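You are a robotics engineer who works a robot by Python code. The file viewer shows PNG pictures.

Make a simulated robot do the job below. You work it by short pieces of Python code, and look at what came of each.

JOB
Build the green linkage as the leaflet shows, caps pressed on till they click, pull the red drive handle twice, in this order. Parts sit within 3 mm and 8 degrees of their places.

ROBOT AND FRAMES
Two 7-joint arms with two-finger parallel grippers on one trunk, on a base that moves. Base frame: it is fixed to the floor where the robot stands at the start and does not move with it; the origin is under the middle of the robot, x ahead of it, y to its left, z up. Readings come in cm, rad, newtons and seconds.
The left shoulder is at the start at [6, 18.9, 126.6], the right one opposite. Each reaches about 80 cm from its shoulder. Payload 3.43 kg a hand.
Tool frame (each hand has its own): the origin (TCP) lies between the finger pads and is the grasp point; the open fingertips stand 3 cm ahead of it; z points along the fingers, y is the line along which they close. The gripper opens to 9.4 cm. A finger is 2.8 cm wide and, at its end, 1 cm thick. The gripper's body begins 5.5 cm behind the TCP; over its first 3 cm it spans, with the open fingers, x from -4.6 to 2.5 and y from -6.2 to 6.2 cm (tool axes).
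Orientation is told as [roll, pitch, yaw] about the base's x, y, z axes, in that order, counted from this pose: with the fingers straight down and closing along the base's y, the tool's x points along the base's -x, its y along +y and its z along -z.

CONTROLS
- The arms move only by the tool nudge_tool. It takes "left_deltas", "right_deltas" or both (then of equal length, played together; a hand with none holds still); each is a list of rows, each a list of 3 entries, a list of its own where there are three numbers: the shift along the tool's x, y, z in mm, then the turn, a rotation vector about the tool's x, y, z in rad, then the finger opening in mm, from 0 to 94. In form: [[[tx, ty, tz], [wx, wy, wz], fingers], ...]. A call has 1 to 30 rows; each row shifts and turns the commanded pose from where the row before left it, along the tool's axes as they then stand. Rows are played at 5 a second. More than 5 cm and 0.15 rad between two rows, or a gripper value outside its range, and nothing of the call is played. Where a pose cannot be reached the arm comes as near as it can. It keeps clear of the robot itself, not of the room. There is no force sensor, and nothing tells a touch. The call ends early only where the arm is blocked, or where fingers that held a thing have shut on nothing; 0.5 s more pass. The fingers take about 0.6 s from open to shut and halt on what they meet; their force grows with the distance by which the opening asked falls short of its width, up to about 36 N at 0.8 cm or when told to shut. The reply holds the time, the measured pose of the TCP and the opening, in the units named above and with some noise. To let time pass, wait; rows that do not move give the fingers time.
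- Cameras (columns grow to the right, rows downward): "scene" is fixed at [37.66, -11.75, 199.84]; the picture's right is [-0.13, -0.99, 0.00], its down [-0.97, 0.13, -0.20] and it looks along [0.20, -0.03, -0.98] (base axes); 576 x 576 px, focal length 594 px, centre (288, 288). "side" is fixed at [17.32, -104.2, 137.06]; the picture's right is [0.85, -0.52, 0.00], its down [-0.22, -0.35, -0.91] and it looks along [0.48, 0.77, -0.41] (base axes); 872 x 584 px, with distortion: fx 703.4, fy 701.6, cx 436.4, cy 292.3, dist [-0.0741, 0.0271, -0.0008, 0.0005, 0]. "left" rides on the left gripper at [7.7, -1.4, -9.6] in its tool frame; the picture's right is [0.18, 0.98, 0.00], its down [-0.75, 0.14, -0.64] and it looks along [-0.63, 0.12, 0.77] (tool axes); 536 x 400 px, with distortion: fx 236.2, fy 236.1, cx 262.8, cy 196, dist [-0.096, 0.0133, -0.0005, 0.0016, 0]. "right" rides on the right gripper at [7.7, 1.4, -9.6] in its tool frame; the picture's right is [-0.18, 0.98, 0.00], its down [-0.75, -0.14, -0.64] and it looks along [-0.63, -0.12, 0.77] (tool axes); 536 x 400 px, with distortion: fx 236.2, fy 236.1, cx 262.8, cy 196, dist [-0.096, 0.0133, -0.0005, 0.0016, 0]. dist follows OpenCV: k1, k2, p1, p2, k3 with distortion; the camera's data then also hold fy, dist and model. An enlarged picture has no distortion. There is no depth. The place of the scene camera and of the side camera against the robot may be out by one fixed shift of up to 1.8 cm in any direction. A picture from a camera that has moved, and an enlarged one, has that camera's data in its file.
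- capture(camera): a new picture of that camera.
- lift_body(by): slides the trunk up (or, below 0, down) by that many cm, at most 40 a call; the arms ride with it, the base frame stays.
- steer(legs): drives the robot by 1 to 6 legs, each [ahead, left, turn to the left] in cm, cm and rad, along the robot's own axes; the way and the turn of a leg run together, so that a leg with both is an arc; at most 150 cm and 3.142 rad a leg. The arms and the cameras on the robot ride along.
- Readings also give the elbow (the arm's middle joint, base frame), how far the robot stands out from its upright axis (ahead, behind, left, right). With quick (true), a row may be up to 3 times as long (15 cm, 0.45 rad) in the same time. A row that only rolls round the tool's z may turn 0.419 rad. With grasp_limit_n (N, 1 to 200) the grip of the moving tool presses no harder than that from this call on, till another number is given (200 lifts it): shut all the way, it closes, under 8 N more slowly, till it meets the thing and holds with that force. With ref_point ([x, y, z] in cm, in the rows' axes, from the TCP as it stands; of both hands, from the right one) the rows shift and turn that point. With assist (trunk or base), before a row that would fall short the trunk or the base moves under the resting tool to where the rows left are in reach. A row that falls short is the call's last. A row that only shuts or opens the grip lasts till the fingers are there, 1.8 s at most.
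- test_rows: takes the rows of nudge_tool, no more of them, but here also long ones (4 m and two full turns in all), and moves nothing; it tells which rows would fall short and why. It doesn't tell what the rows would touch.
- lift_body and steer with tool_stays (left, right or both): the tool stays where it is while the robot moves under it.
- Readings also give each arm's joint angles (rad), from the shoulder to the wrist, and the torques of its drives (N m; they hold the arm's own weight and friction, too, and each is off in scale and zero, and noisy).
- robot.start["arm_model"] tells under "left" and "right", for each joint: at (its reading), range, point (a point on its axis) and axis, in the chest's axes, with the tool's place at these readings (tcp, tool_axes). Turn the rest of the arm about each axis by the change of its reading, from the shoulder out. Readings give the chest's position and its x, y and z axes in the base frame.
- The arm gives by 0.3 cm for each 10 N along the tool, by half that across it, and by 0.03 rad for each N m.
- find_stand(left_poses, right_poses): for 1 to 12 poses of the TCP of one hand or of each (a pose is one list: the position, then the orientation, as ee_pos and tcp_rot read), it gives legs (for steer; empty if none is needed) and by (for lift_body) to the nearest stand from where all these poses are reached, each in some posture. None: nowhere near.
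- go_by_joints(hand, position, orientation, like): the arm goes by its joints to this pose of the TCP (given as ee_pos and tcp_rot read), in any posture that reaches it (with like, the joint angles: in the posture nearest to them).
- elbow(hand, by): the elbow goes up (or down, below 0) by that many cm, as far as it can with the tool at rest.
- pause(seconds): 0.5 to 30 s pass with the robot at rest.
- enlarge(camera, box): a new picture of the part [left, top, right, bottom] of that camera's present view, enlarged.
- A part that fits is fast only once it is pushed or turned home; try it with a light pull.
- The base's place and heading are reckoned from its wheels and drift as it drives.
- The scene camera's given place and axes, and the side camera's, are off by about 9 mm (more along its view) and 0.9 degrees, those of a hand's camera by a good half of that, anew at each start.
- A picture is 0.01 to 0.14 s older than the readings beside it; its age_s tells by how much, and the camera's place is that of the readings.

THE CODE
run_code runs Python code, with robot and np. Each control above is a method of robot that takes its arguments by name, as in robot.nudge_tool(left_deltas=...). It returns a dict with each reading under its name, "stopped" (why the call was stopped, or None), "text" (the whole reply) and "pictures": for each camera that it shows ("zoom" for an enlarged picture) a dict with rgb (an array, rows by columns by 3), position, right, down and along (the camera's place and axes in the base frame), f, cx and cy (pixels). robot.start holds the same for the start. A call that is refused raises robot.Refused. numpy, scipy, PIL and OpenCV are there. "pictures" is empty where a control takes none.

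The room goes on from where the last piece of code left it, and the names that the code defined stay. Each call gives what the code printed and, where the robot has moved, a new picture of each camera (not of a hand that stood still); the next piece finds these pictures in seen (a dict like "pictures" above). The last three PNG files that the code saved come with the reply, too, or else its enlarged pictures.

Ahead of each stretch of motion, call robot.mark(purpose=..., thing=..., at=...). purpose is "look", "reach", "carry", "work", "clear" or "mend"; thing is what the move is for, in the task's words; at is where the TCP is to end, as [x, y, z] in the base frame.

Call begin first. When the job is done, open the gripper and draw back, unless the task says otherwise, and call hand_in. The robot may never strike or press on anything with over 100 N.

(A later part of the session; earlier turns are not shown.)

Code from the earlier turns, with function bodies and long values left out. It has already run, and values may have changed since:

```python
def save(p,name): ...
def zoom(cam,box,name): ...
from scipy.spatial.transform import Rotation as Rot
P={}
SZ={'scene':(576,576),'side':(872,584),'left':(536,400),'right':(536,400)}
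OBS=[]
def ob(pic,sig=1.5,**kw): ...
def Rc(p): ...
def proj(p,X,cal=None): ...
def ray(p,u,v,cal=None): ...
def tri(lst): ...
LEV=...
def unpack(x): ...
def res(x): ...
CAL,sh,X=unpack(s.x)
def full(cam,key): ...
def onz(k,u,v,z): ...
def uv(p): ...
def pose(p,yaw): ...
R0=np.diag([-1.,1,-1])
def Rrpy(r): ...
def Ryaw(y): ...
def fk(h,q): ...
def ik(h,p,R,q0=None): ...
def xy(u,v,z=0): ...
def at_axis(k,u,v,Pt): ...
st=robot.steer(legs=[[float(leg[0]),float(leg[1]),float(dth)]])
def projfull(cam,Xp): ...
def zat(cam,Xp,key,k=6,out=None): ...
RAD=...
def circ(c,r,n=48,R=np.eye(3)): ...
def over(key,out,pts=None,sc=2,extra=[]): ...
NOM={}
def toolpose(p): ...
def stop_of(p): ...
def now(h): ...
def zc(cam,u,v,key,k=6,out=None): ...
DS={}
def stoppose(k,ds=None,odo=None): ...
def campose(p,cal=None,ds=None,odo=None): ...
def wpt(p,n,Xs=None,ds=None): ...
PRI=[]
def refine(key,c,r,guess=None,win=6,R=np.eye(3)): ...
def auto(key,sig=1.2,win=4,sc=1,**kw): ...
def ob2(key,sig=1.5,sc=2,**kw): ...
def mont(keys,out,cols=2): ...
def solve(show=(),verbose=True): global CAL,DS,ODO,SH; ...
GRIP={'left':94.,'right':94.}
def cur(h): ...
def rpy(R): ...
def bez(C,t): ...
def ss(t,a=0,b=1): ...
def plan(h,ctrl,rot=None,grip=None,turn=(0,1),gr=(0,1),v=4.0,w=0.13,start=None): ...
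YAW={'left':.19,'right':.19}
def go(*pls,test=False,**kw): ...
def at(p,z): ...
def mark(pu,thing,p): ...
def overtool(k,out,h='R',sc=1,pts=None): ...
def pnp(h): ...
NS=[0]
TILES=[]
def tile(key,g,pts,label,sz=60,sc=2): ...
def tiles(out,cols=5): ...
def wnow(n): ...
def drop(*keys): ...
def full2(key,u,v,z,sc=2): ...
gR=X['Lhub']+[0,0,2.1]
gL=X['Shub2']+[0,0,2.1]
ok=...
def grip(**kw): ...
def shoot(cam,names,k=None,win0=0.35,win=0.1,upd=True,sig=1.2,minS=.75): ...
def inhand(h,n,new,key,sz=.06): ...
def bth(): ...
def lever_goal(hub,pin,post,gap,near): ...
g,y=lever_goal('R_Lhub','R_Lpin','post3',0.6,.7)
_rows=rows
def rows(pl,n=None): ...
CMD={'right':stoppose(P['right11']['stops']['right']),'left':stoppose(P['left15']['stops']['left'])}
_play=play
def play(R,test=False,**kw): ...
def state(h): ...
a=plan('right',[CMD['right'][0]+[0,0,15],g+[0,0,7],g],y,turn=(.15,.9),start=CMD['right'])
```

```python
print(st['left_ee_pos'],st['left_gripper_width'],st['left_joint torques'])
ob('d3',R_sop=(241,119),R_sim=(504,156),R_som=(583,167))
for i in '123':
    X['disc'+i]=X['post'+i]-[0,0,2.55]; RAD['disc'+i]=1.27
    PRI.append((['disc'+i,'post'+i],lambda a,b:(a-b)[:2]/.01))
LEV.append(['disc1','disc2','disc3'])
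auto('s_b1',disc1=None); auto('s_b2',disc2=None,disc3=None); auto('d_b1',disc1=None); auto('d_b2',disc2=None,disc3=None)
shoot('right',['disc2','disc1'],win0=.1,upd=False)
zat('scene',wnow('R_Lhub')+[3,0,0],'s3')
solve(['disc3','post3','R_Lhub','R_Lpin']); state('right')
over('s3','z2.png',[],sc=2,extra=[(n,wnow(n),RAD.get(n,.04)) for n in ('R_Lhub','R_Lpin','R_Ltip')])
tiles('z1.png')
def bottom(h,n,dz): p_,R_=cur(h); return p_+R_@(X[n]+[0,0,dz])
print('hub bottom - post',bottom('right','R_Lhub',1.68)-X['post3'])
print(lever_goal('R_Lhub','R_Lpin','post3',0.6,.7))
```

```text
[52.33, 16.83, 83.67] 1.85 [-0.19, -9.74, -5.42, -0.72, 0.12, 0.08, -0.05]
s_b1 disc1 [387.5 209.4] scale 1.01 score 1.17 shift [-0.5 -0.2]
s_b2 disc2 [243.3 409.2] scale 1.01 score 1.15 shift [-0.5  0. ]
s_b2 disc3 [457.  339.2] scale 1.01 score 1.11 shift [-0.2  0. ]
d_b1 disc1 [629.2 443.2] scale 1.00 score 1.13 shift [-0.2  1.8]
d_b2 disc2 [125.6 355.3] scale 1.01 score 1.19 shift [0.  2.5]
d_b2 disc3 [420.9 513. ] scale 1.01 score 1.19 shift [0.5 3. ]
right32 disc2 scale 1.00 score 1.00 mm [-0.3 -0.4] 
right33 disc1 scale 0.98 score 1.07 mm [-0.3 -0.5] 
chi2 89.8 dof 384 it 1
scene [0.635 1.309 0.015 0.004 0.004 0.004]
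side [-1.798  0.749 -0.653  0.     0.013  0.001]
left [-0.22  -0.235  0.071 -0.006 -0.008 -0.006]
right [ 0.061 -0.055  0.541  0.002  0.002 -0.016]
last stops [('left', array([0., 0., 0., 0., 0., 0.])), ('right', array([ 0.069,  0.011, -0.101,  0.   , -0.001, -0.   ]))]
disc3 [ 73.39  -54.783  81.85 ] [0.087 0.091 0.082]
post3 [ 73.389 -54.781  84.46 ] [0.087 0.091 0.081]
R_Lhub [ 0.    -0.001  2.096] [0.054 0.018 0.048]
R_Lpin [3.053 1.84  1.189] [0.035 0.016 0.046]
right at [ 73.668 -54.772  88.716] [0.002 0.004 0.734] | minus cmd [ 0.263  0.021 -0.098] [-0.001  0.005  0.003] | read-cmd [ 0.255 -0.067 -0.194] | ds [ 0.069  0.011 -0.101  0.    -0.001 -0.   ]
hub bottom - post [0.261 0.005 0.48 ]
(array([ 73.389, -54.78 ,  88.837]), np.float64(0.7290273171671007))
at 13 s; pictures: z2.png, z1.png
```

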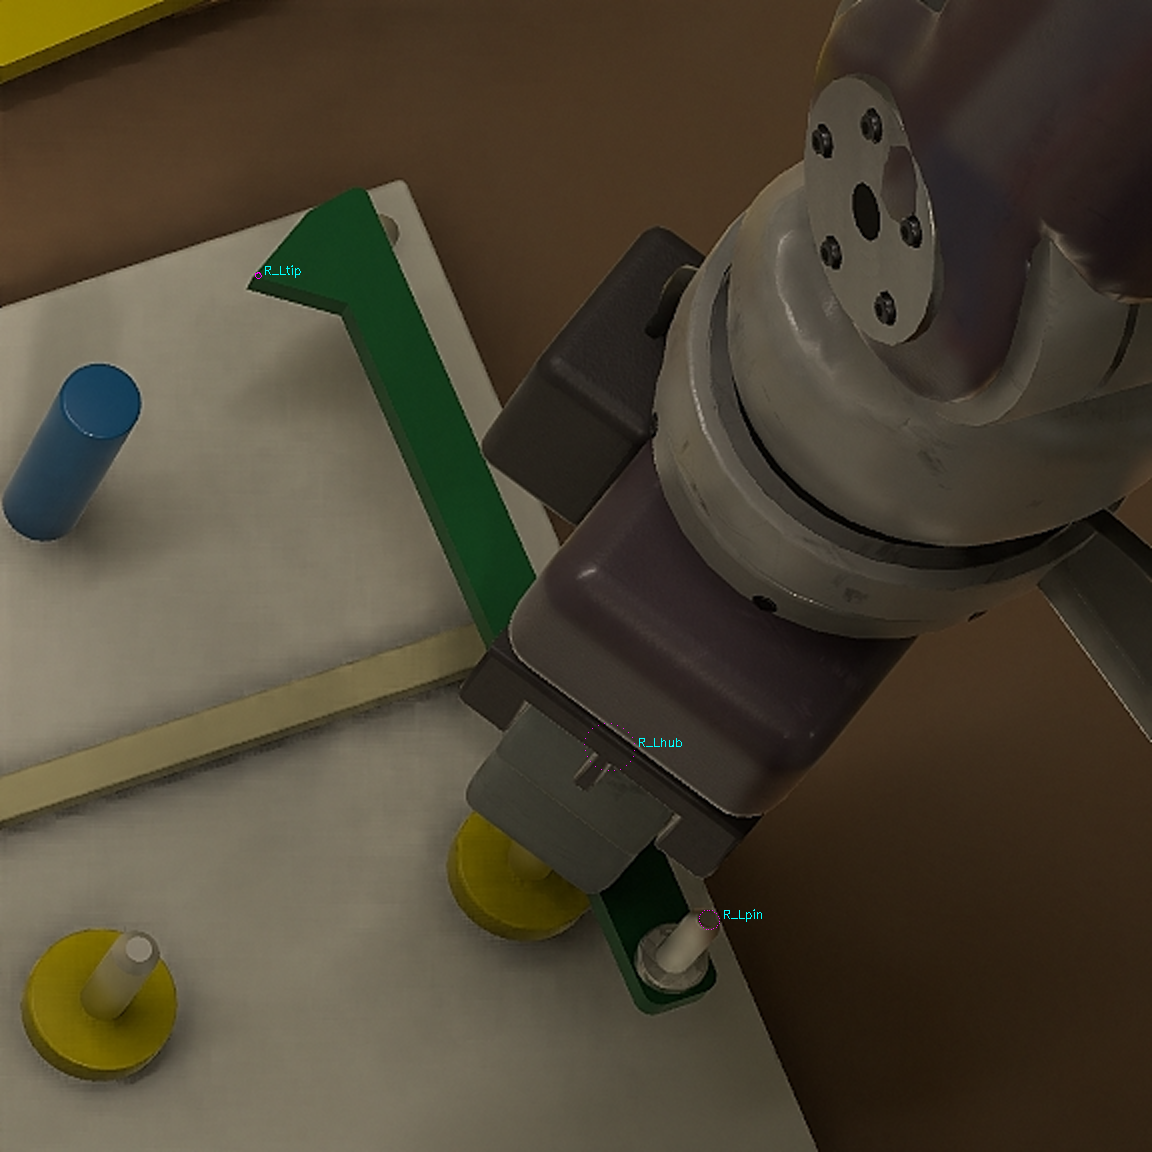

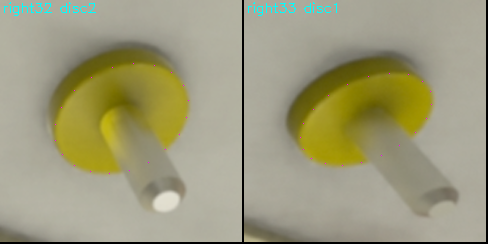

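```python
def step(h,*ds,rot=None,g=None,**kw):
    R=CMD[h][1]; out=[]
    for i,d in enumerate(ds):
        w=np.zeros(3) if (rot is None or i>0) else R.T@np.array(rot,float)
        out.append([(10*R.T@np.array(d,float)).tolist(),w.tolist(),float(GRIP[h] if g is None else g)]); R=R@Rot.from_rotvec(w).as_matrix()
    return play({h:out},**kw)
e=bottom('right','R_Lhub',1.68)-X['post3']
step('right',[-e[0],-e[1],-.15],[0,0,-.2],rot=[0,-.004,-.004])
shoot('right',['disc2','disc1','post2','dpiv']); shoot('side',['R_Lhub','R_Lpin'],win0=.15); shoot('scene',['R_Lpin'],win0=.1); pnp('right'); tiles('z1.png'); state('right')
e=bottom('right','R_Lhub',1.68)-X['post3']; print(e)
```

```text
right 2 rows None [73.31, -55.02, 88.25] [0.005, 0.004, 0.736] w 1.83 q [0.426, 0.703, 0.801, 1.637, -0.377, 0.002, -0.597] tq [0.14, -12.51, -5.85, -0.92, -0.06, -0.15, -0.02]
t 14.1 chest [35.12, -30.47, 126.06]
right34 disc2 scale 1.00 score 1.01 mm [-0.6  0.4] 
right35 disc1 scale 1.00 score 1.08 mm [0.2 0.1] 
right36 post2 scale 0.95 score 1.23 mm [0.  0.2] 
right37 dpiv scale 1.03 score 1.26 mm [0. 0.] 
side38 R_Lhub scale 1.01 score 1.31 mm [0.  0.2] 
side39 R_Lpin scale 0.95 score 0.92 mm [0.1 0.2] 
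scene40 R_Lpin scale 0.96 score 0.77 mm [-0.5 -0.2] 
right at [ 73.451 -54.783  88.395] [0.004 0.006 0.735] | minus cmd [ 0.308  0.015 -0.069] [-0.002  0.011  0.007] | read-cmd [ 0.166 -0.222 -0.214] | ds [-0.032  0.047 -0.081  0.001  0.001  0.001]
[ 0.036 -0.008  0.159]
at 14 s; pictures: scene, right, side, z1.png
```

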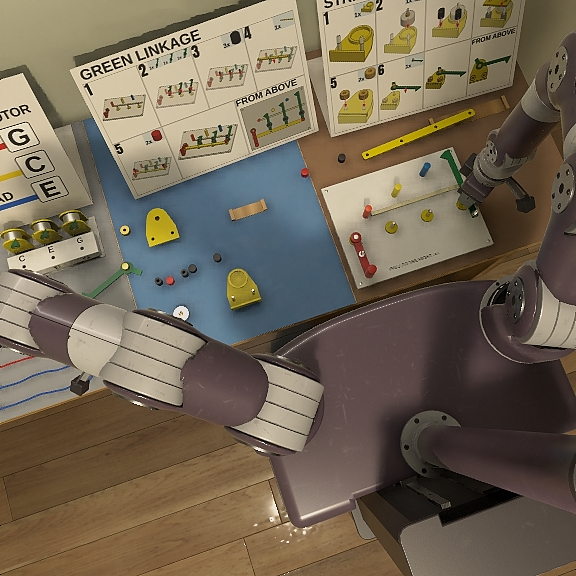

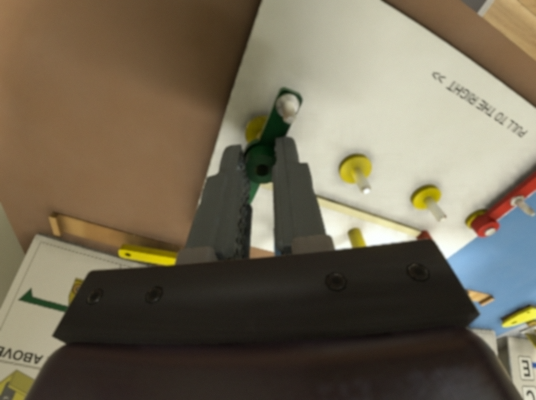

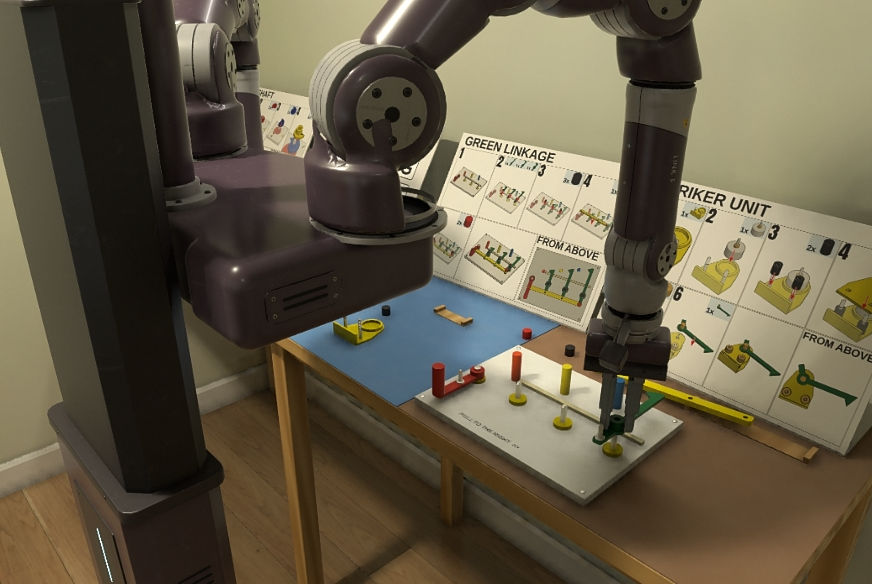

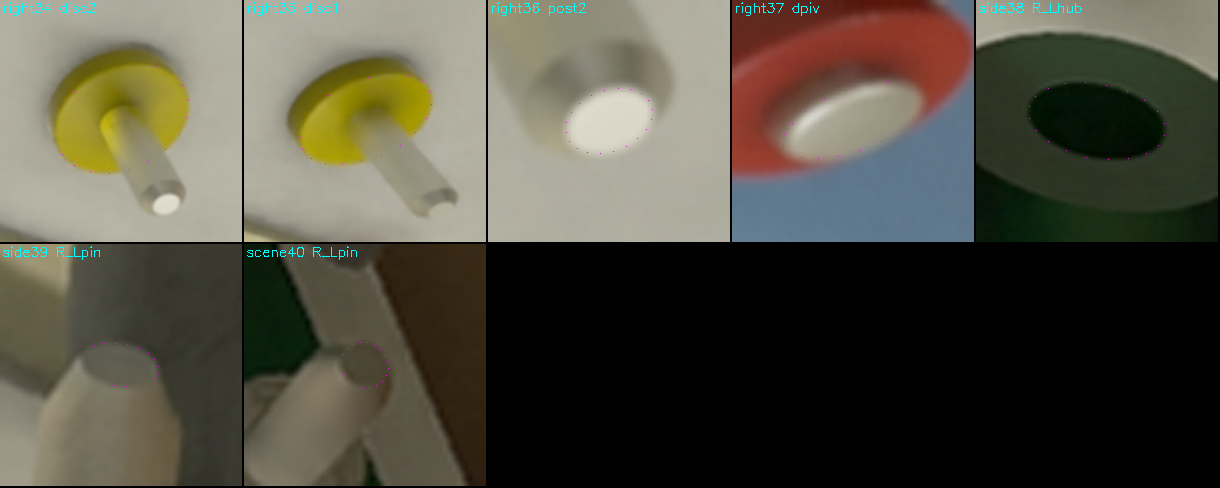

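```python
step('right',[-.03,0,-.25],[0,0,-.4],[0,0,-.6],[0,0,-.7],[0,0,-.5],[0,0,-.3])
shoot('right',['disc2','disc1','post2']); shoot('side',['R_Lhub','R_Lpin'],win0=.15); pnp('right'); TILES.clear(); state('right')
print(bottom('right','R_Lhub',1.68)-X['disc3'])
zat('side',X['post3']+[2,0,0],'t1',out='z1.png'); zat('right',wnow('R_Lhub'),'t2',k=3,out='z2.png')
```

```text
right 6 rows None [73.42, -54.98, 85.6] [0.003, 0.004, 0.736] w 1.83 q [0.424, 0.737, 0.92, 1.484, -0.379, 0.005, -0.592] tq [-0.61, -12.43, -5.67, -0.7, -0.08, -0.18, -0.06]
t 15.7 chest [35.1, -30.49, 126.06]
right41 disc2 scale 1.00 score 1.03 mm [0.1 1.1] 
right42 disc1 scale 1.00 score 1.07 mm [0.1 0.1] 
right43 post2 scale 0.94 score 1.03 mm [0.1 0.2] 
side44 R_Lhub scale 1.03 score 0.63 mm [0.1 0.1] REJECTED
side45 R_Lpin scale 0.98 score 0.95 mm [0.1 0.3] 
right at [ 73.377 -54.788  85.68 ] [0.002 0.005 0.733] | minus cmd [ 0.263  0.009 -0.035] [-0.001  0.009  0.006] | read-cmd [ 0.306 -0.182 -0.114] | ds [-0.061 -0.056 -0.106  0.001 -0.     0.   ]
[-0.031 -0.012  0.053]
at 16 s; pictures: scene, right, side, z1.png, z2.png
```

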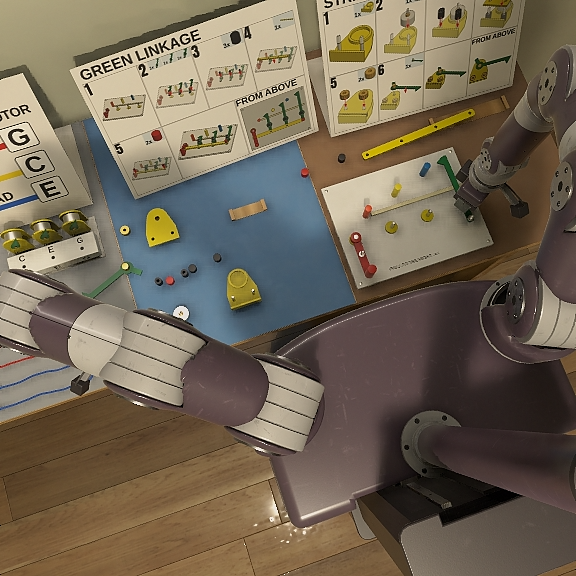

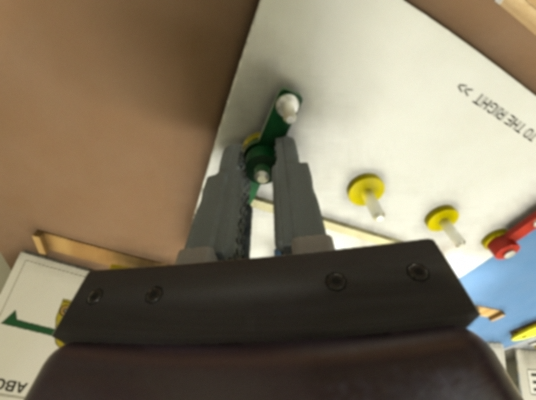

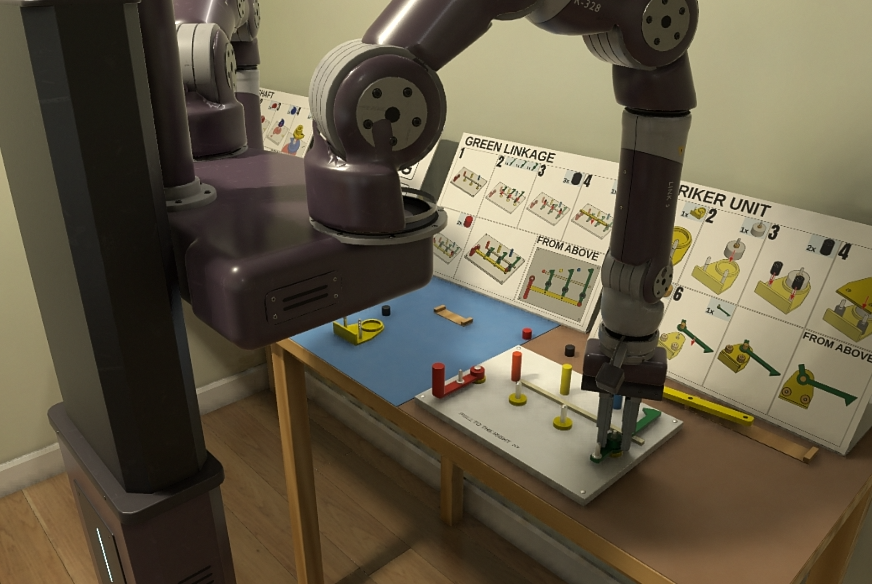

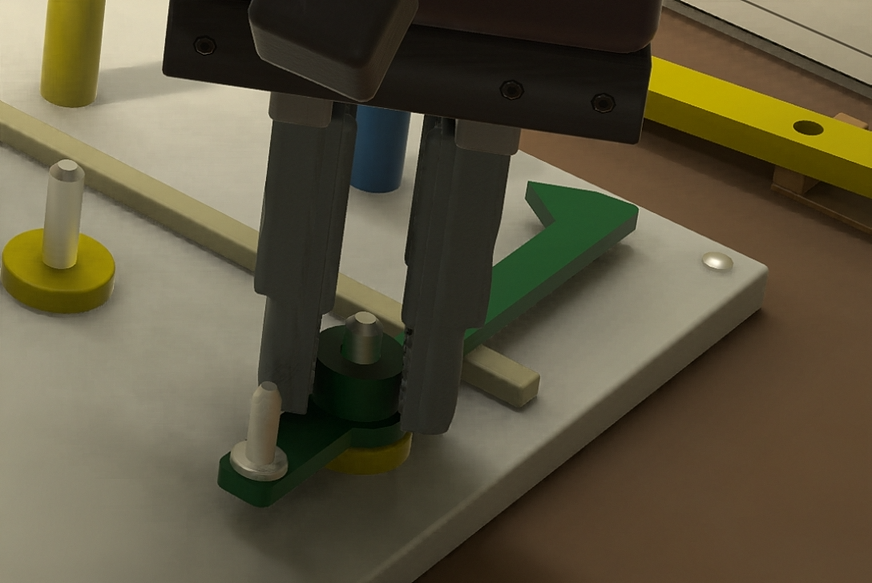

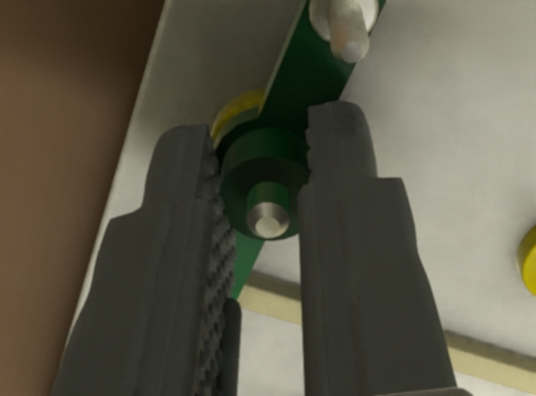

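```python
X['pin3']=wnow('R_Lpin').copy(); RAD['pin3']=.17
park=xy(64,-86,96)
mark('clear','long green lever',park)
grip(right=30)
g,y=lever_goal('L_Shub','L_Spin','post1',0.55,.9); print(g,y)
a=plan('right',[CMD['right'][0]+[0,0,10],CMD['right'][0]+[0,0,12],park],start=CMD['right'])
b=plan('left',[CMD['left'][0]+[1,0,15],g+[0,0,9],g],y,turn=(.1,.9),start=CMD['left']); b['hold']=1
def both(a,b,delay=0,**kw):
    ra,rb=rows(a),rows(b); z=lambda g:[[0,0,0],[0,0,0],g]
    rb=[z(GRIP[b['h']])]*delay+rb; n=max(len(ra),len(rb))
    r=play({a['h']:ra+[z(ra[-1][2])]*(n-len(ra)),b['h']:rb+[z(rb[-1][2])]*(n-len(rb))},**kw)
    if not kw.get('test'):
        for p in (a,b):
            if p['setyaw']: YAW[p['h']]=p['rr'][-1][2]
    return r
r=both(a,b,test=True)
if 'every row' in r['text']:
    mark('carry','short green lever',g-[0,0,3.1])
    both(a,b)
    shoot('left',['dpiv','disc2','post2','dpin','post3','L_Shub','L_Spin']); shoot('side',['L_Shub','L_Spin'],win0=.2); pnp('left'); tiles('z1.png'); state('left')
    print(bottom('left','L_Shub',1.68)-X['post1'])
    zat('side',X['post1']+[2,0,4.5],'d4',k=5)
    over('d4','z2.png',[],sc=1,extra=[(n,wnow(n),RAD.get(n,.04)) for n in ('L_Shub','L_Spin','L_som','L_sim','L_sip','L_sop')])
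```

```text
right 1 rows None [73.4, -54.78, 85.48] [0.007, 0.0, 0.734] w 3.01 q [0.428, 0.773, 0.857, 1.529, -0.382, -0.014, -0.593] tq [0.66, -12.0, -5.71, -0.28, -0.13, -0.24, -0.06]
t 16.3 chest [35.14, -30.45, 126.06]
[ 70.298 -39.211  88.666] 0.8519612184364815
every row is in reach
right 22 rows None [79.43, -72.57, 95.84] [0.003, -0.002, 0.732] w 3.01 q [0.799, 1.168, -0.264, 1.852, 0.007, 0.386, -1.354] tq [-0.44, -16.19, -7.44, -2.51, -0.04, -0.09, 0.03]
left 22 rows None [70.19, -39.29, 88.74] [-0.001, -0.003, 0.848] w 1.85 q [-0.902, 1.127, 0.239, 1.426, -0.01, 0.346, 1.573] tq [-0.2, -11.81, -7.55, -2.6, -0.03, 0.15, 0.03]
t 22.0 chest [35.21, -30.76, 127.06]
left46 dpiv scale 0.87 score 0.67 mm [ 0.7 -2.4] REJECTED
left47 disc2 scale 1.03 score 1.05 mm [-0.5 -2.7] 
left48 post2 scale 0.94 score 1.44 mm [-0.2 -0.1] 
left49 dpin scale 0.98 score 1.16 mm [-0.4 -0.2] 
post3 out of view
left50 L_Shub scale 1.00 score 1.19 mm [-0.1  0.2] 
left51 L_Spin scale 0.96 score 0.70 mm [-0.1  0.1] REJECTED
side52 L_Shub scale 1.01 score 1.41 mm [-0.2  0.4] 
side53 L_Spin scale 0.97 score 1.07 mm [-0.3  0.3] 
left at [ 70.201 -39.108  88.764] [ 0.    -0.004  0.849] | minus cmd [-0.097  0.104  0.098] [ 0.003 -0.002 -0.003] | read-cmd [-0.108 -0.079  0.074] | ds [ 0.068  0.204  0.03  -0.    -0.001  0.001]
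[-0.089  0.114  0.649]
at 22 s; pictures: scene, right, left, side, z1.png, z2.png
```

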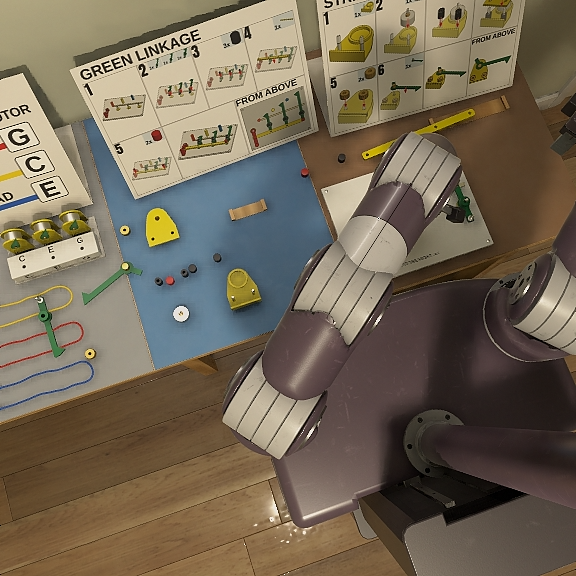

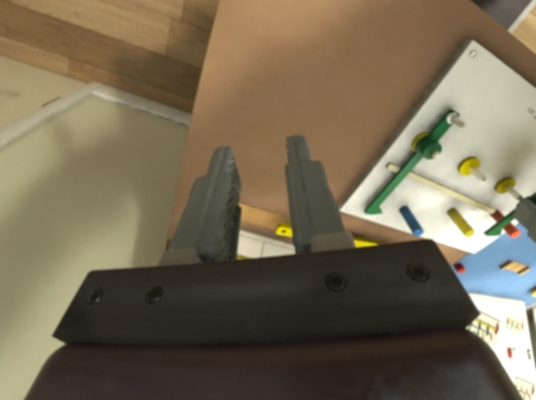

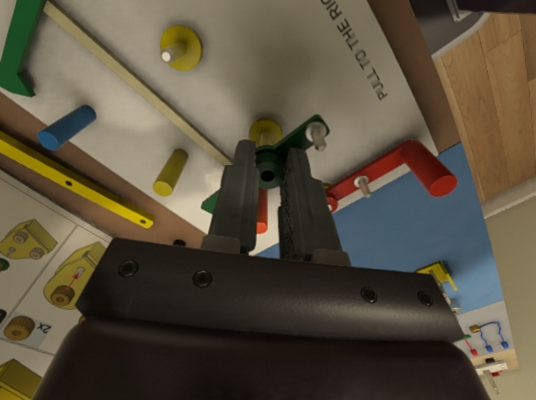

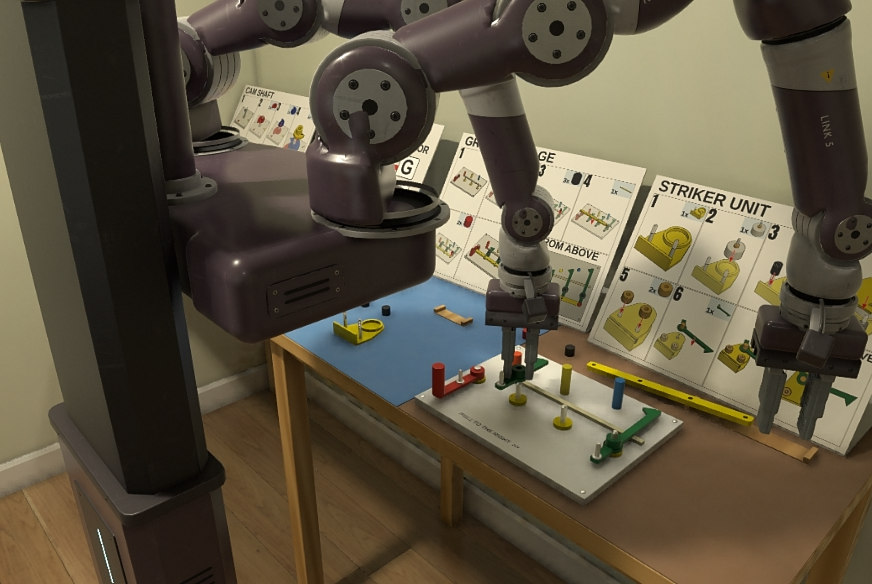

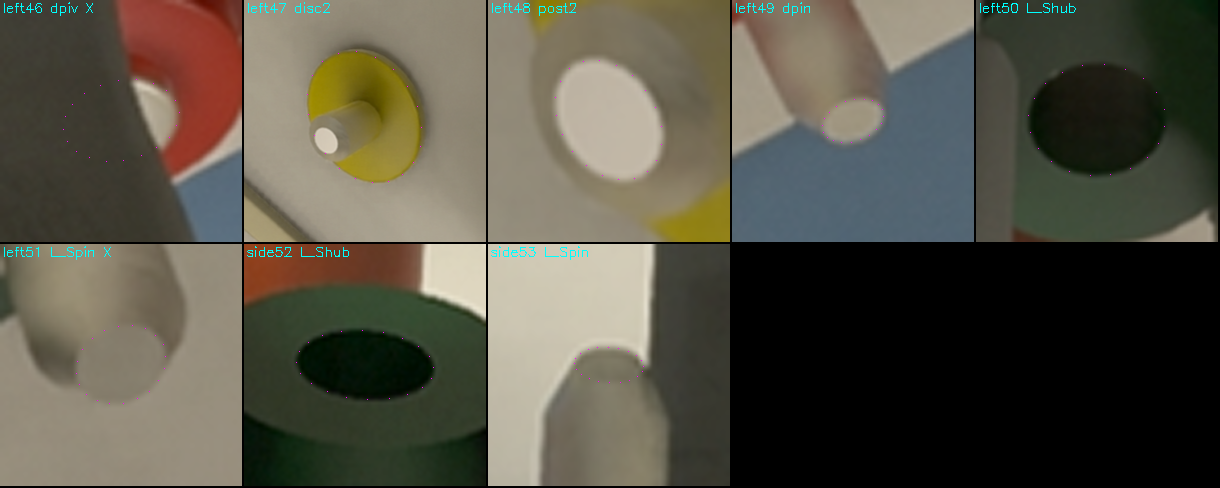

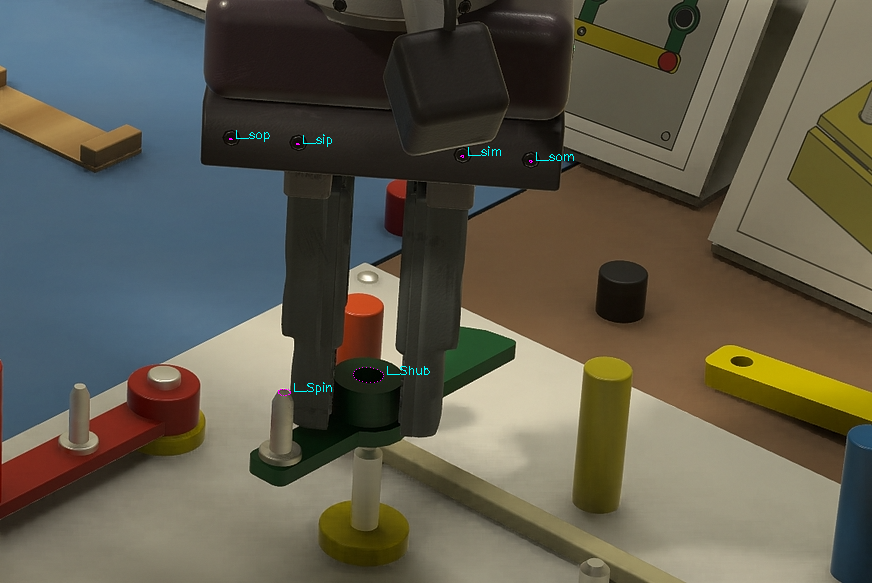

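```python
ob('d4',L_sop=(231,137),L_sip=(298,143),L_sim=(461,155),L_som=(530,160))
shoot('left',['pegY','pegB','handle','h1'],win0=.1); TILES.clear()
solve(['L_Shub','L_Spin','post1'],False); state('left')
e=bottom('left','L_Shub',1.68)-X['post1']; print(e)
_,y=lever_goal('L_Shub','L_Spin','post1',0.55,.9); dy=y-rpy(cur('left')[1])[2]; print(dy)
def insert(h,e,dy,depth=2.61):
    step(h,[-e[0],-e[1],-e[2]*.35],[0,0,-e[2]*.45],[0,0,-e[2]*.2-.2],[0,0,-.4],[0,0,-.6],[0,0,-.65],[0,0,-.5],[0,0,-(depth-2.35)],rot=[0,0,dy])
if np.hypot(*e[:2])<.22:
    insert('left',e,dy)
    shoot('left',['disc2','post2','dpin','handle']); shoot('side',['L_Spin'],win0=.15); pnp('left'); TILES.clear(); state('left')
    print(bottom('left','L_Shub',1.68)-X['disc1'])
    zat('side',X['post1']+[2,0,0],'t1',out='z1.png')
```

```text
left54 pegY scale 0.96 score 1.19 mm [ 0.1 -0.3] 
left55 pegB scale 0.98 score 0.97 mm [ 0.3 -0.1] 
left56 handle scale 0.98 score 1.12 mm [-0.3 -0.2] 
left57 h1 scale 1.00 score 1.72 mm [0.3 0. ] 
chi2 96.9 dof 434 it 1
last stops [('right', array([-0.053, -0.071, -0.087,  0.   , -0.   ,  0.   ])), ('left', array([ 0.073,  0.177,  0.073, -0.   , -0.001,  0.   ]))]
L_Shub [-0.24  -0.007  2.004] [0.048 0.017 0.046]
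L_Spin [2.584 2.202 1.099] [0.041 0.024 0.043]
post1 [ 70.431 -39.105  84.513] [0.057 0.058 0.064]
left at [ 70.206 -39.135  88.807] [ 0.001 -0.003  0.848] | minus cmd [-0.092  0.077  0.141] [ 0.003 -0.002 -0.004] | read-cmd [-0.108 -0.079  0.074] | ds [ 0.073  0.177  0.073 -0.    -0.001  0.   ]
[-0.055  0.156  0.611]
0.0021050617581541697
left 8 rows None [70.18, -39.39, 85.58] [-0.001, -0.003, 0.848] w 1.85 q [-0.904, 1.229, 0.237, 1.34, -0.01, 0.332, 1.576] tq [0.48, -11.57, -6.44, -1.97, 0.01, 0.07, -0.03]
t 23.9 chest [35.2, -30.78, 127.06]
left58 disc2 scale 1.01 score 0.97 mm [-0.4 -1.4] 
left59 post2 scale 0.94 score 1.35 mm [0. 0.] 
left60 dpin scale 0.93 score 1.01 mm [-1.2 -1. ] 
left61 handle scale 0.98 score 1.05 mm [-0.5 -0.2] 
side62 L_Spin scale 1.02 score 0.80 mm [0.1 0.1] 
left at [ 70.274 -39.343  85.592] [-0.001 -0.003  0.848] | minus cmd [-0.08   0.024  0.148] [ 0.002 -0.002 -0.006] | read-cmd [-0.174 -0.022  0.136] | ds [-0.022  0.112  0.175  0.001  0.001  0.   ]
[ 0.014 -0.057  0.009]
at 24 s; pictures: scene, left, side, z1.png
```

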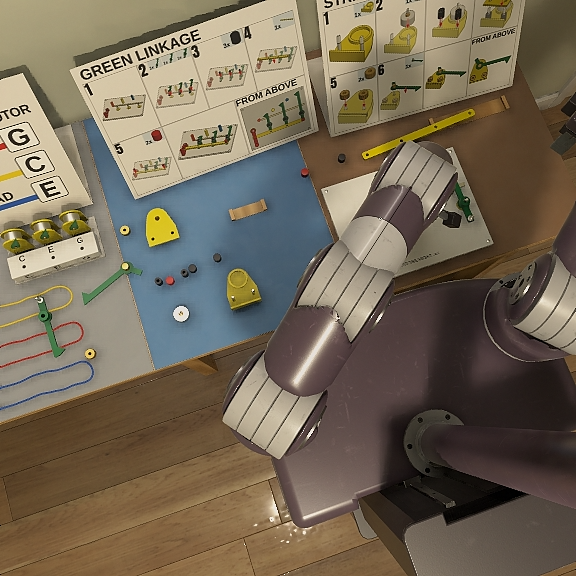

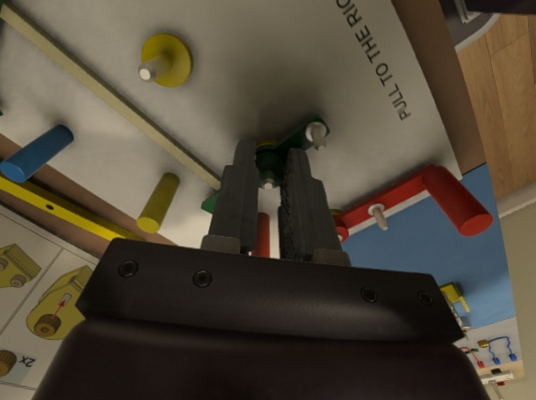

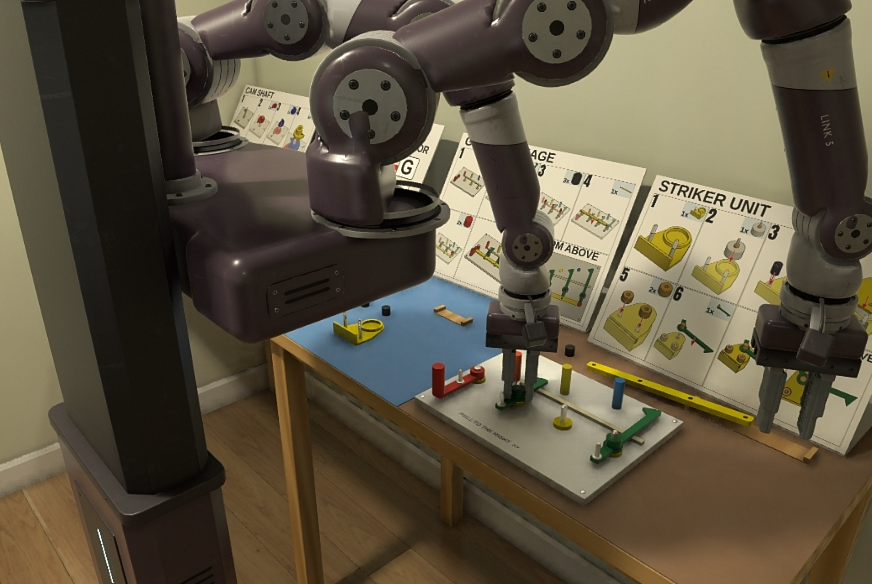

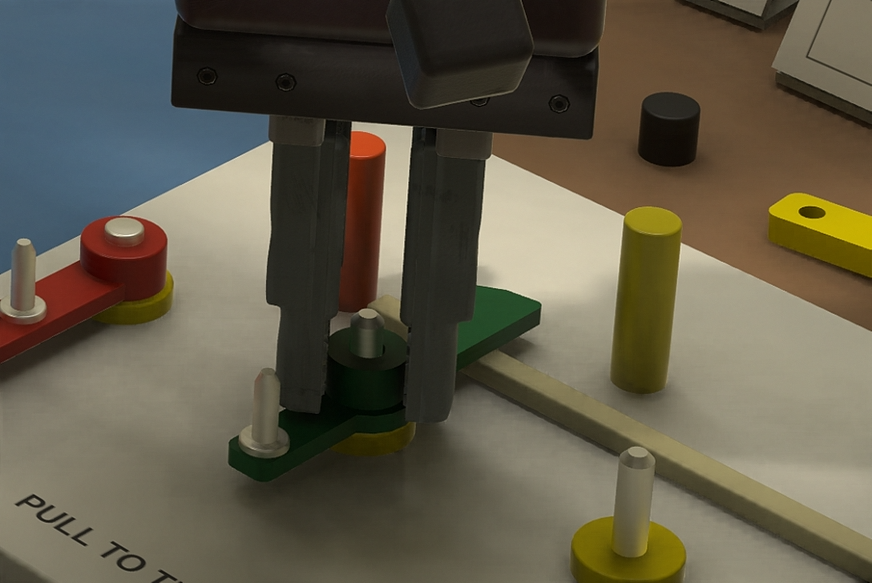

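```python
X['pin1']=wnow('L_Spin').copy(); RAD['pin1']=.17
print(shoot('scene',['Mhub','Mpin','blk2','blk3','red2','blk1','red1'],win0=.1)); TILES.clear()
mark('clear','short green lever',CMD['left'][0])
grip(left=30)
g=at(X['Mhub'],87.0)
mark('reach','middle green lever',at(X['Mhub'],83.8))
b=plan('left',[CMD['left'][0]+[0,0,12],CMD['left'][0]+[2,6,14],g+[4,-4,9],g],2.7,36,turn=(.2,.95),gr=(.3,.6),start=CMD['left'],v=4.5); b['hold']=1
print(b['n'],b['pos'][::40])
go(b)
shoot('left',['Mhub','Mpin','nut1','brass']); tiles('z1.png'); state('left')
```

```text
scene63 Mhub scale 1.01 score 1.84 mm [0. 0.] 
scene64 Mpin scale 0.98 score 1.83 mm [-0.1 -0.1] 
scene65 blk2 scale 0.98 score 1.25 mm [-0.3 -0.4] 
scene66 blk3 scale 0.98 score 1.24 mm [-0.3 -0.3] 
scene67 red2 scale 0.98 score 1.25 mm [-0.7 -0.2] 
scene68 blk1 scale 0.98 score 1.19 mm [-0.2 -0.4] 
scene69 red1 scale 0.97 score 1.23 mm [-0.4 -0.4] 
['Mhub', 'Mpin', 'blk2', 'blk3', 'red2', 'blk1', 'red1']
left 1 rows None [70.18, -39.38, 85.56] [-0.001, -0.003, 0.848] w 2.96 q [-0.904, 1.229, 0.237, 1.34, -0.009, 0.333, 1.574] tq [-0.3, -11.8, -7.42, -2.5, -0.04, 0.08, 0.02]
t 24.5 chest [35.22, -30.77, 127.05]
23 [[ 70.354 -39.368  85.444]
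 [ 70.434 -38.818  89.671]
 [ 70.533 -36.554  92.796]
 [ 70.475 -31.952  94.911]
 [ 70.137 -24.794  96.099]
 [ 69.447 -15.263  96.43 ]
 [ 68.385  -3.944  95.963]
 [ 66.984   8.173  94.747]
 [ 65.328  19.696  92.817]
 [ 63.553  28.832  90.2  ]]
left 24 rows None [61.83, 33.43, 87.13] [0.0, 0.003, 2.699] w 3.65 q [0.881, 1.377, 0.134, 0.998, 0.005, 0.628, 1.625] tq [-0.15, -13.31, -8.43, -3.41, -0.02, -0.01, 0.01]
t 30.2 chest [35.22, -30.46, 126.87]
aim [61.886 33.346 87.   ] [0.  0.  2.7]
left70 Mhub scale 1.01 score 1.26 mm [-0.7 -2. ] 
left71 Mpin scale 1.00 score 1.13 mm [0.  0.3] 
left72 nut1 scale 0.87 score 2.23 mm [-0.4 -0.4] 
brass out of view
left at [61.695 33.375 87.132] [0.003 0.003 2.697] | minus cmd [-0.191  0.029  0.132] [-0.004 -0.001 -0.003] | read-cmd [-0.056  0.084  0.13 ] | ds [-0.134 -0.04   0.176 -0.001  0.001 -0.   ]
at 30 s; pictures: scene, left, side, z1.png
```

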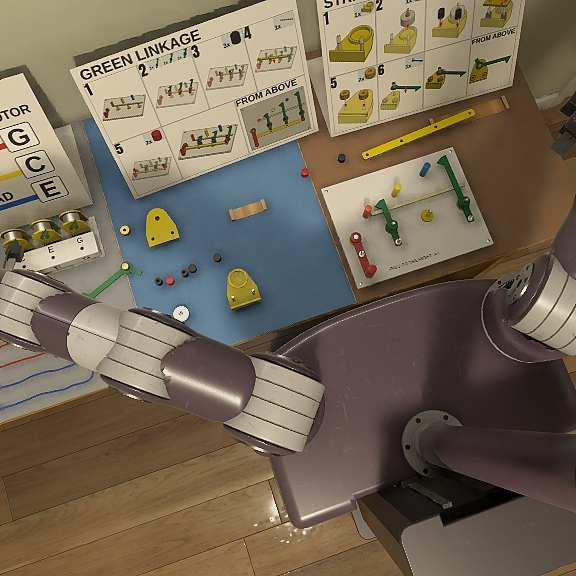

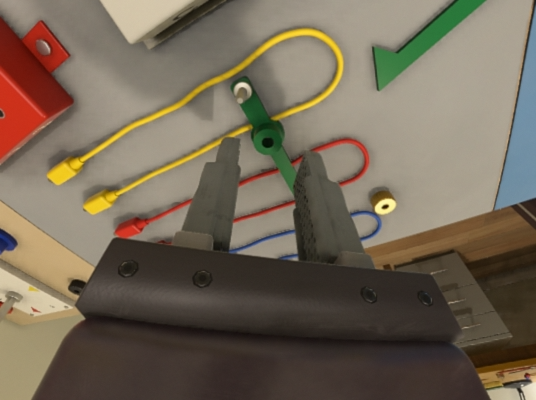

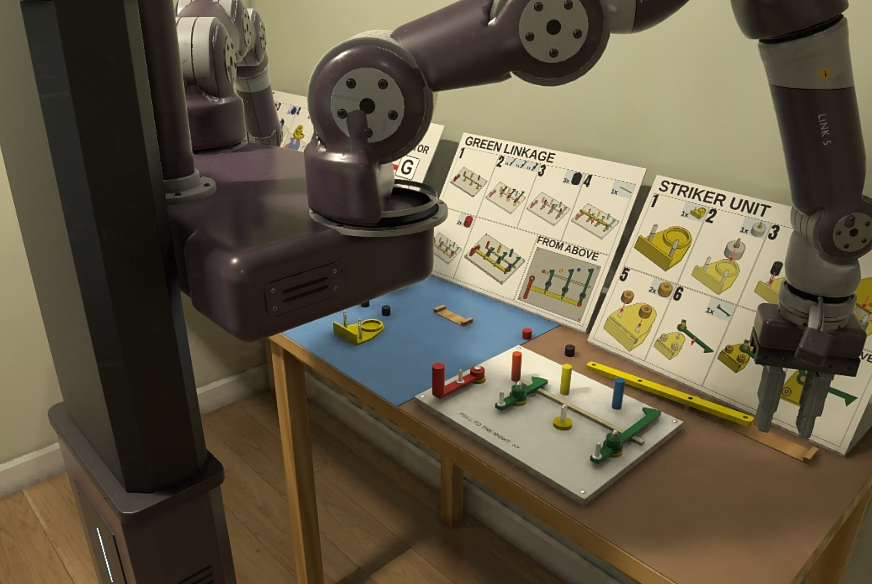

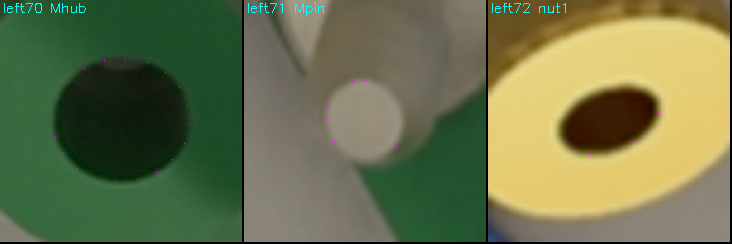

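```python
RAD['nut1']=.31
shoot('scene',['pin1','pin3','dpin','post1','post3'],win0=.2,win=.2); shoot('side',['pin1','pin3','dpin'],win0=.2,win=.2); tiles('z1.png')
zat('left',X['Mhub'],'t2',k=2.5,out='z2.png')
LEV.append(['Lhub','Mhub'])
solve(['Mhub','Mpin'],False)
def buv(p):
    t=bth(); d=p-X['post1']; return np.array([np.cos(t)*d[0]+np.sin(t)*d[1],-np.sin(t)*d[0]+np.cos(t)*d[1],d[2]])
for n in ('dpiv','dpin','pin1','pin3','post2','post3'): print(n,buv(X[n]))
def pick(h,n,dz,others=(),yaw=None,g0=None):
    g=X[n]+[0,0,dz]; p0=cur(h)[0]
    go(plan(h,[at(g,p0[2]-.8),g],YAW[h] if yaw is None else yaw,v=1.8))
    got=shoot(h,[n]); key='%s%d'%(h,NS[0]); shoot(h,list(others),win0=.1); state(h)
    p_,R_=cur(h); d=R_.T@(X[n]-p_); print('in tool',d)
    if got and abs(d[0])<.35 and abs(d[1])<.3 and abs(d[2]-dz)<.25: grip(**{h:0})
    else: print('NOT GRIPPED')
    return key
kM=pick('left','Mhub',2.1,['Mpin','nut1'])
TILES.clear()
```

```text
scene73 pin1 scale 0.97 score 1.46 mm [-0.8 -0.1] 
scene74 pin3 scale 0.93 score 0.77 mm [-0.1  0.2] 
scene75 dpin scale 0.98 score 1.79 mm [ 0.  -0.3] 
scene76 post1 scale 0.93 score 1.40 mm [ 0.  -0.1] 
scene77 post3 scale 1.13 score 1.02 mm [-0.5 -0.8] 
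side78 pin1 scale 0.93 score 0.97 mm [-0.4  0. ] 
side79 pin3 scale 0.95 score 1.03 mm [0.1 0.7] 
side80 dpin scale 0.98 score 1.39 mm [ 0.  -0.2] 
chi2 110.3 dof 476 it 1
last stops [('left', array([-0.005,  0.096,  0.146,  0.001,  0.   ,  0.   ])), ('left', array([-0.089, -0.029,  0.113, -0.   ,  0.001, -0.   ]))]
Mhub [61.948 33.349 81.725] [0.087 0.092 0.071]
Mpin [65.449 34.132 82.615] [0.086 0.096 0.096]
dpiv [ 0.002  7.978 -1.088]
dpin [-3.596  7.995 -0.071]
pin1 [-3.558  0.023 -0.073]
pin3 [ -3.599 -15.995  -0.077]
post2 [-0.012 -7.995  0.007]
post3 [ -0.    -15.973  -0.002]
left 5 rows None [62.15, 33.33, 83.92] [-0.004, -0.002, 2.698] w 3.65 q [0.874, 1.492, 0.115, 0.901, -0.002, 0.632, 1.639] tq [0.0, -13.45, -8.21, -3.23, 0.02, -0.06, -0.03]
t 31.5 chest [35.22, -30.46, 126.87]
aim [61.948 33.349 83.825] [0.  0.  2.7]
left81 Mhub scale 1.02 score 1.32 mm [ 0.2 -1.5] 
left82 Mpin scale 1.00 score 0.89 mm [-0.1 -0.2] 
left83 nut1 scale 1.01 score 2.21 mm [0.2 0. ] 
left at [62.07  33.271 83.926] [-0.004 -0.002  2.696] | minus cmd [-0.019 -0.049  0.171] [ 0.001 -0.002 -0.007] | read-cmd [0.061 0.01  0.165] | ds [-0.148  0.052  0.028  0.     0.    -0.001]
in tool [-0.14  -0.009  2.201]
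left 1 rows None [62.11, 33.28, 83.91] [-0.002, -0.002, 2.698] w 1.87 q [0.874, 1.491, 0.117, 0.902, -0.002, 0.63, 1.639] tq [-0.04, -13.16, -8.45, -3.67, 0.03, -0.01, 0.0]
t 32.1 chest [35.22, -30.46, 126.87]
at 32 s; pictures: scene, left, side, z1.png, z2.png
```

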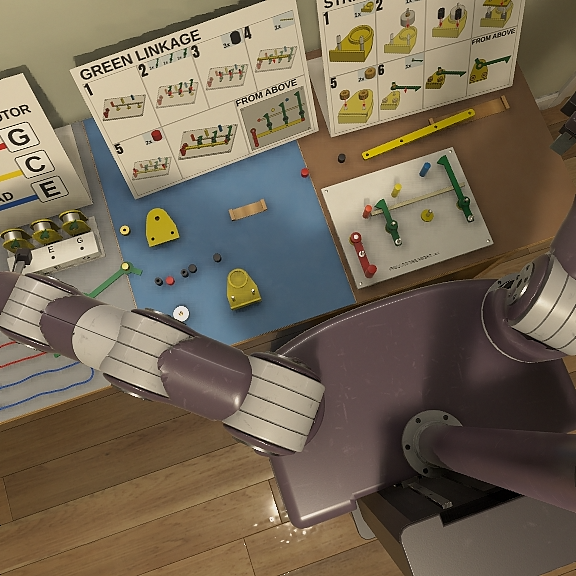

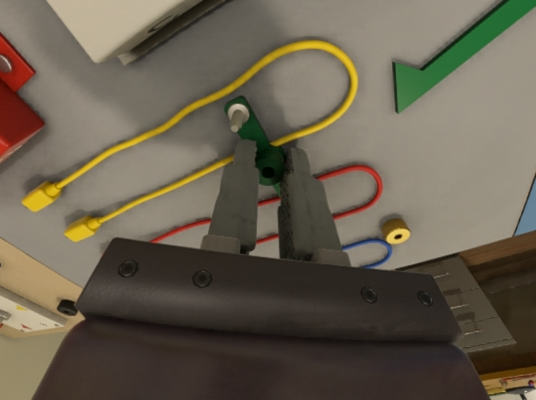

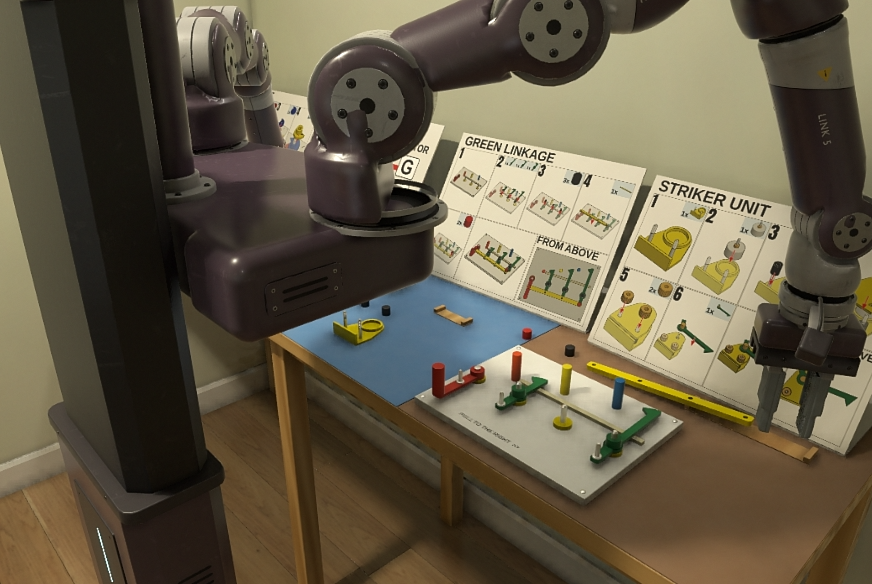

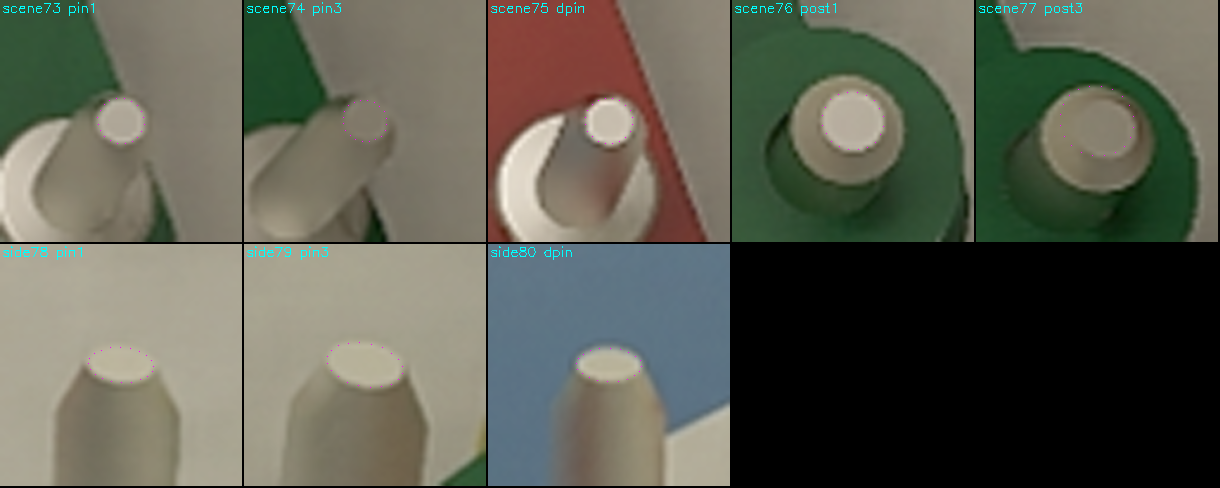

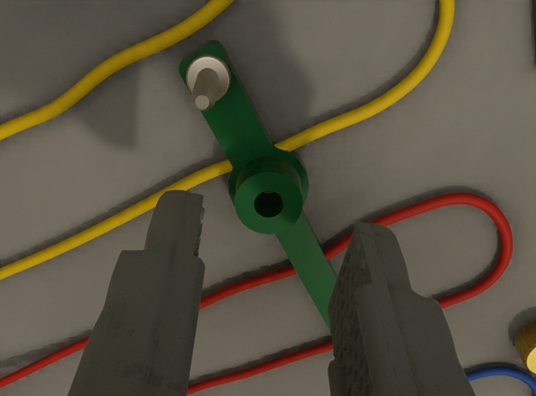

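```python
drop('scene77')
inhand('left','Mhub','L_Mhub',kM); inhand('left','Mpin','L_Mpin',kM); PRI.append((['L_Mhub'],lambda a:a[1]/.03))
shoot('left',['L_Mhub','L_Mpin'],win=.3); TILES.clear(); solve(['L_Mhub','L_Mpin'],False)
g,y=lever_goal('L_Mhub','L_Mpin','post2',0.45,-.5); print(g,y)
g=g+[.08,-.05,0]
c0=CMD['left'][0]
b=plan('left',[c0+[0,0,12],c0+[2,-6,15],g+[0,0,10],g],y,turn=(.15,.9),start=CMD['left'],v=4.5,w=.145); b['hold']=1
print(b['n'])
if b['n']>29:
    t=np.r_[0,np.cumsum(np.linalg.norm(np.diff(b['pos'],axis=0),axis=1))]; t/=t[-1]; r0=b['rr'][0].copy(); r1=b['rr'][-1].copy()
    b['rr']=r0+ss(t,.03,.97)[:,None]*(r1-r0)
    b['c']=np.r_[0,np.cumsum(np.maximum(np.linalg.norm(np.diff(b['pos'],axis=0),axis=1)/4.5,np.linalg.norm(np.diff(b['rr'],axis=0),axis=1)/.14)+1e-9)]; b['n']=int(np.ceil(b['c'][-1]))+3
print(b['n'],np.c_[b['pos'],b['rr'][:,2]][::40])
mark('carry','middle green lever',g-[0,0,3.1])
go(b)
shoot('left',['post1','pin1','pegY','pegB','pin3','L_Mhub','L_Mpin']); shoot('side',['L_Mpin'],win0=.2); pnp('left'); tiles('z1.png'); state('left')
print(bottom('left','L_Mhub',1.68)-X['post2'])
zat('side',X['post2']+[2,0,4.5],'d5',k=5)
over('d5','z2.png',[],sc=1,extra=[(n,wnow(n),RAD.get(n,.04)) for n in ('L_Mhub','L_Mpin')])
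```

```text
left84 L_Mhub scale 1.01 score 0.96 mm [ 0.1 -0.1] 
left85 L_Mpin scale 0.98 score 0.98 mm [ 0.1 -0.1] 
chi2 107.6 dof 485 it 1
last stops [('left', array([-0.105,  0.035,  0.029,  0.   ,  0.   , -0.   ])), ('left', array([-0., -0., -0., -0.,  0., -0.]))]
L_Mhub [-0.135 -0.     2.201] [0.058 0.021 0.058]
L_Mpin [ 2.694 -2.218  1.315] [0.045 0.024 0.06 ]
[ 71.803 -46.915  88.826] -0.4797531169770328
28
28 [[ 62.089  33.32   83.755   2.703]
 [ 62.223  32.728  88.048   2.703]
 [ 62.666  30.196  91.383   2.489]
 [ 63.445  24.962  93.86    2.063]
 [ 64.548  16.763  95.544   1.638]
 [ 65.918   5.83   96.472   1.212]
 [ 67.458  -7.108  96.645   0.787]
 [ 69.028 -20.827  96.034   0.362]
 [ 70.445 -33.604  94.579  -0.064]
 [ 71.485 -43.22   92.184  -0.48 ]]
left 29 rows None [71.67, -46.99, 88.91] [-0.002, 0.001, -0.483] w 1.87 q [-1.0, 1.264, 0.215, 1.056, 0.0, 0.606, 0.328] tq [0.01, -13.08, -8.57, -3.49, 0.02, 0.13, 0.0]
t 39.0 chest [35.22, -30.81, 126.96]
aim [ 71.883 -46.965  88.826] [ 0.    0.   -0.48]
left86 post1 scale 0.95 score 1.68 mm [-1.7 -1.3] 
left87 pin1 scale 1.00 score 1.74 mm [-0.  -0.1] 
left88 pegY scale 0.96 score 1.28 mm [-0.1 -0.3] 
left89 pegB scale 0.92 score 0.44 mm [ 1.3 -0.2] REJECTED
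left90 pin3 scale 0.98 score 0.86 mm [-0.1 -0.3] 
left91 L_Mhub scale 1.03 score 0.55 mm [ 0.1 -0.1] REJECTED
left92 L_Mpin scale 0.98 score 0.90 mm [ 0.1 -0.1] 
side93 L_Mpin scale 0.98 score 0.89 mm [ 0.1 -0.4] 
left at [ 71.769 -46.973  89.03 ] [-0.     0.    -0.485] | minus cmd [-0.114 -0.008  0.204] [ 0.     0.    -0.005] | read-cmd [-0.213 -0.025  0.084] | ds [ 0.142  0.119  0.138 -0.     0.001  0.001]
[-0.035 -0.058  0.654]
at 39 s; pictures: scene, left, side, z1.png, z2.png
```

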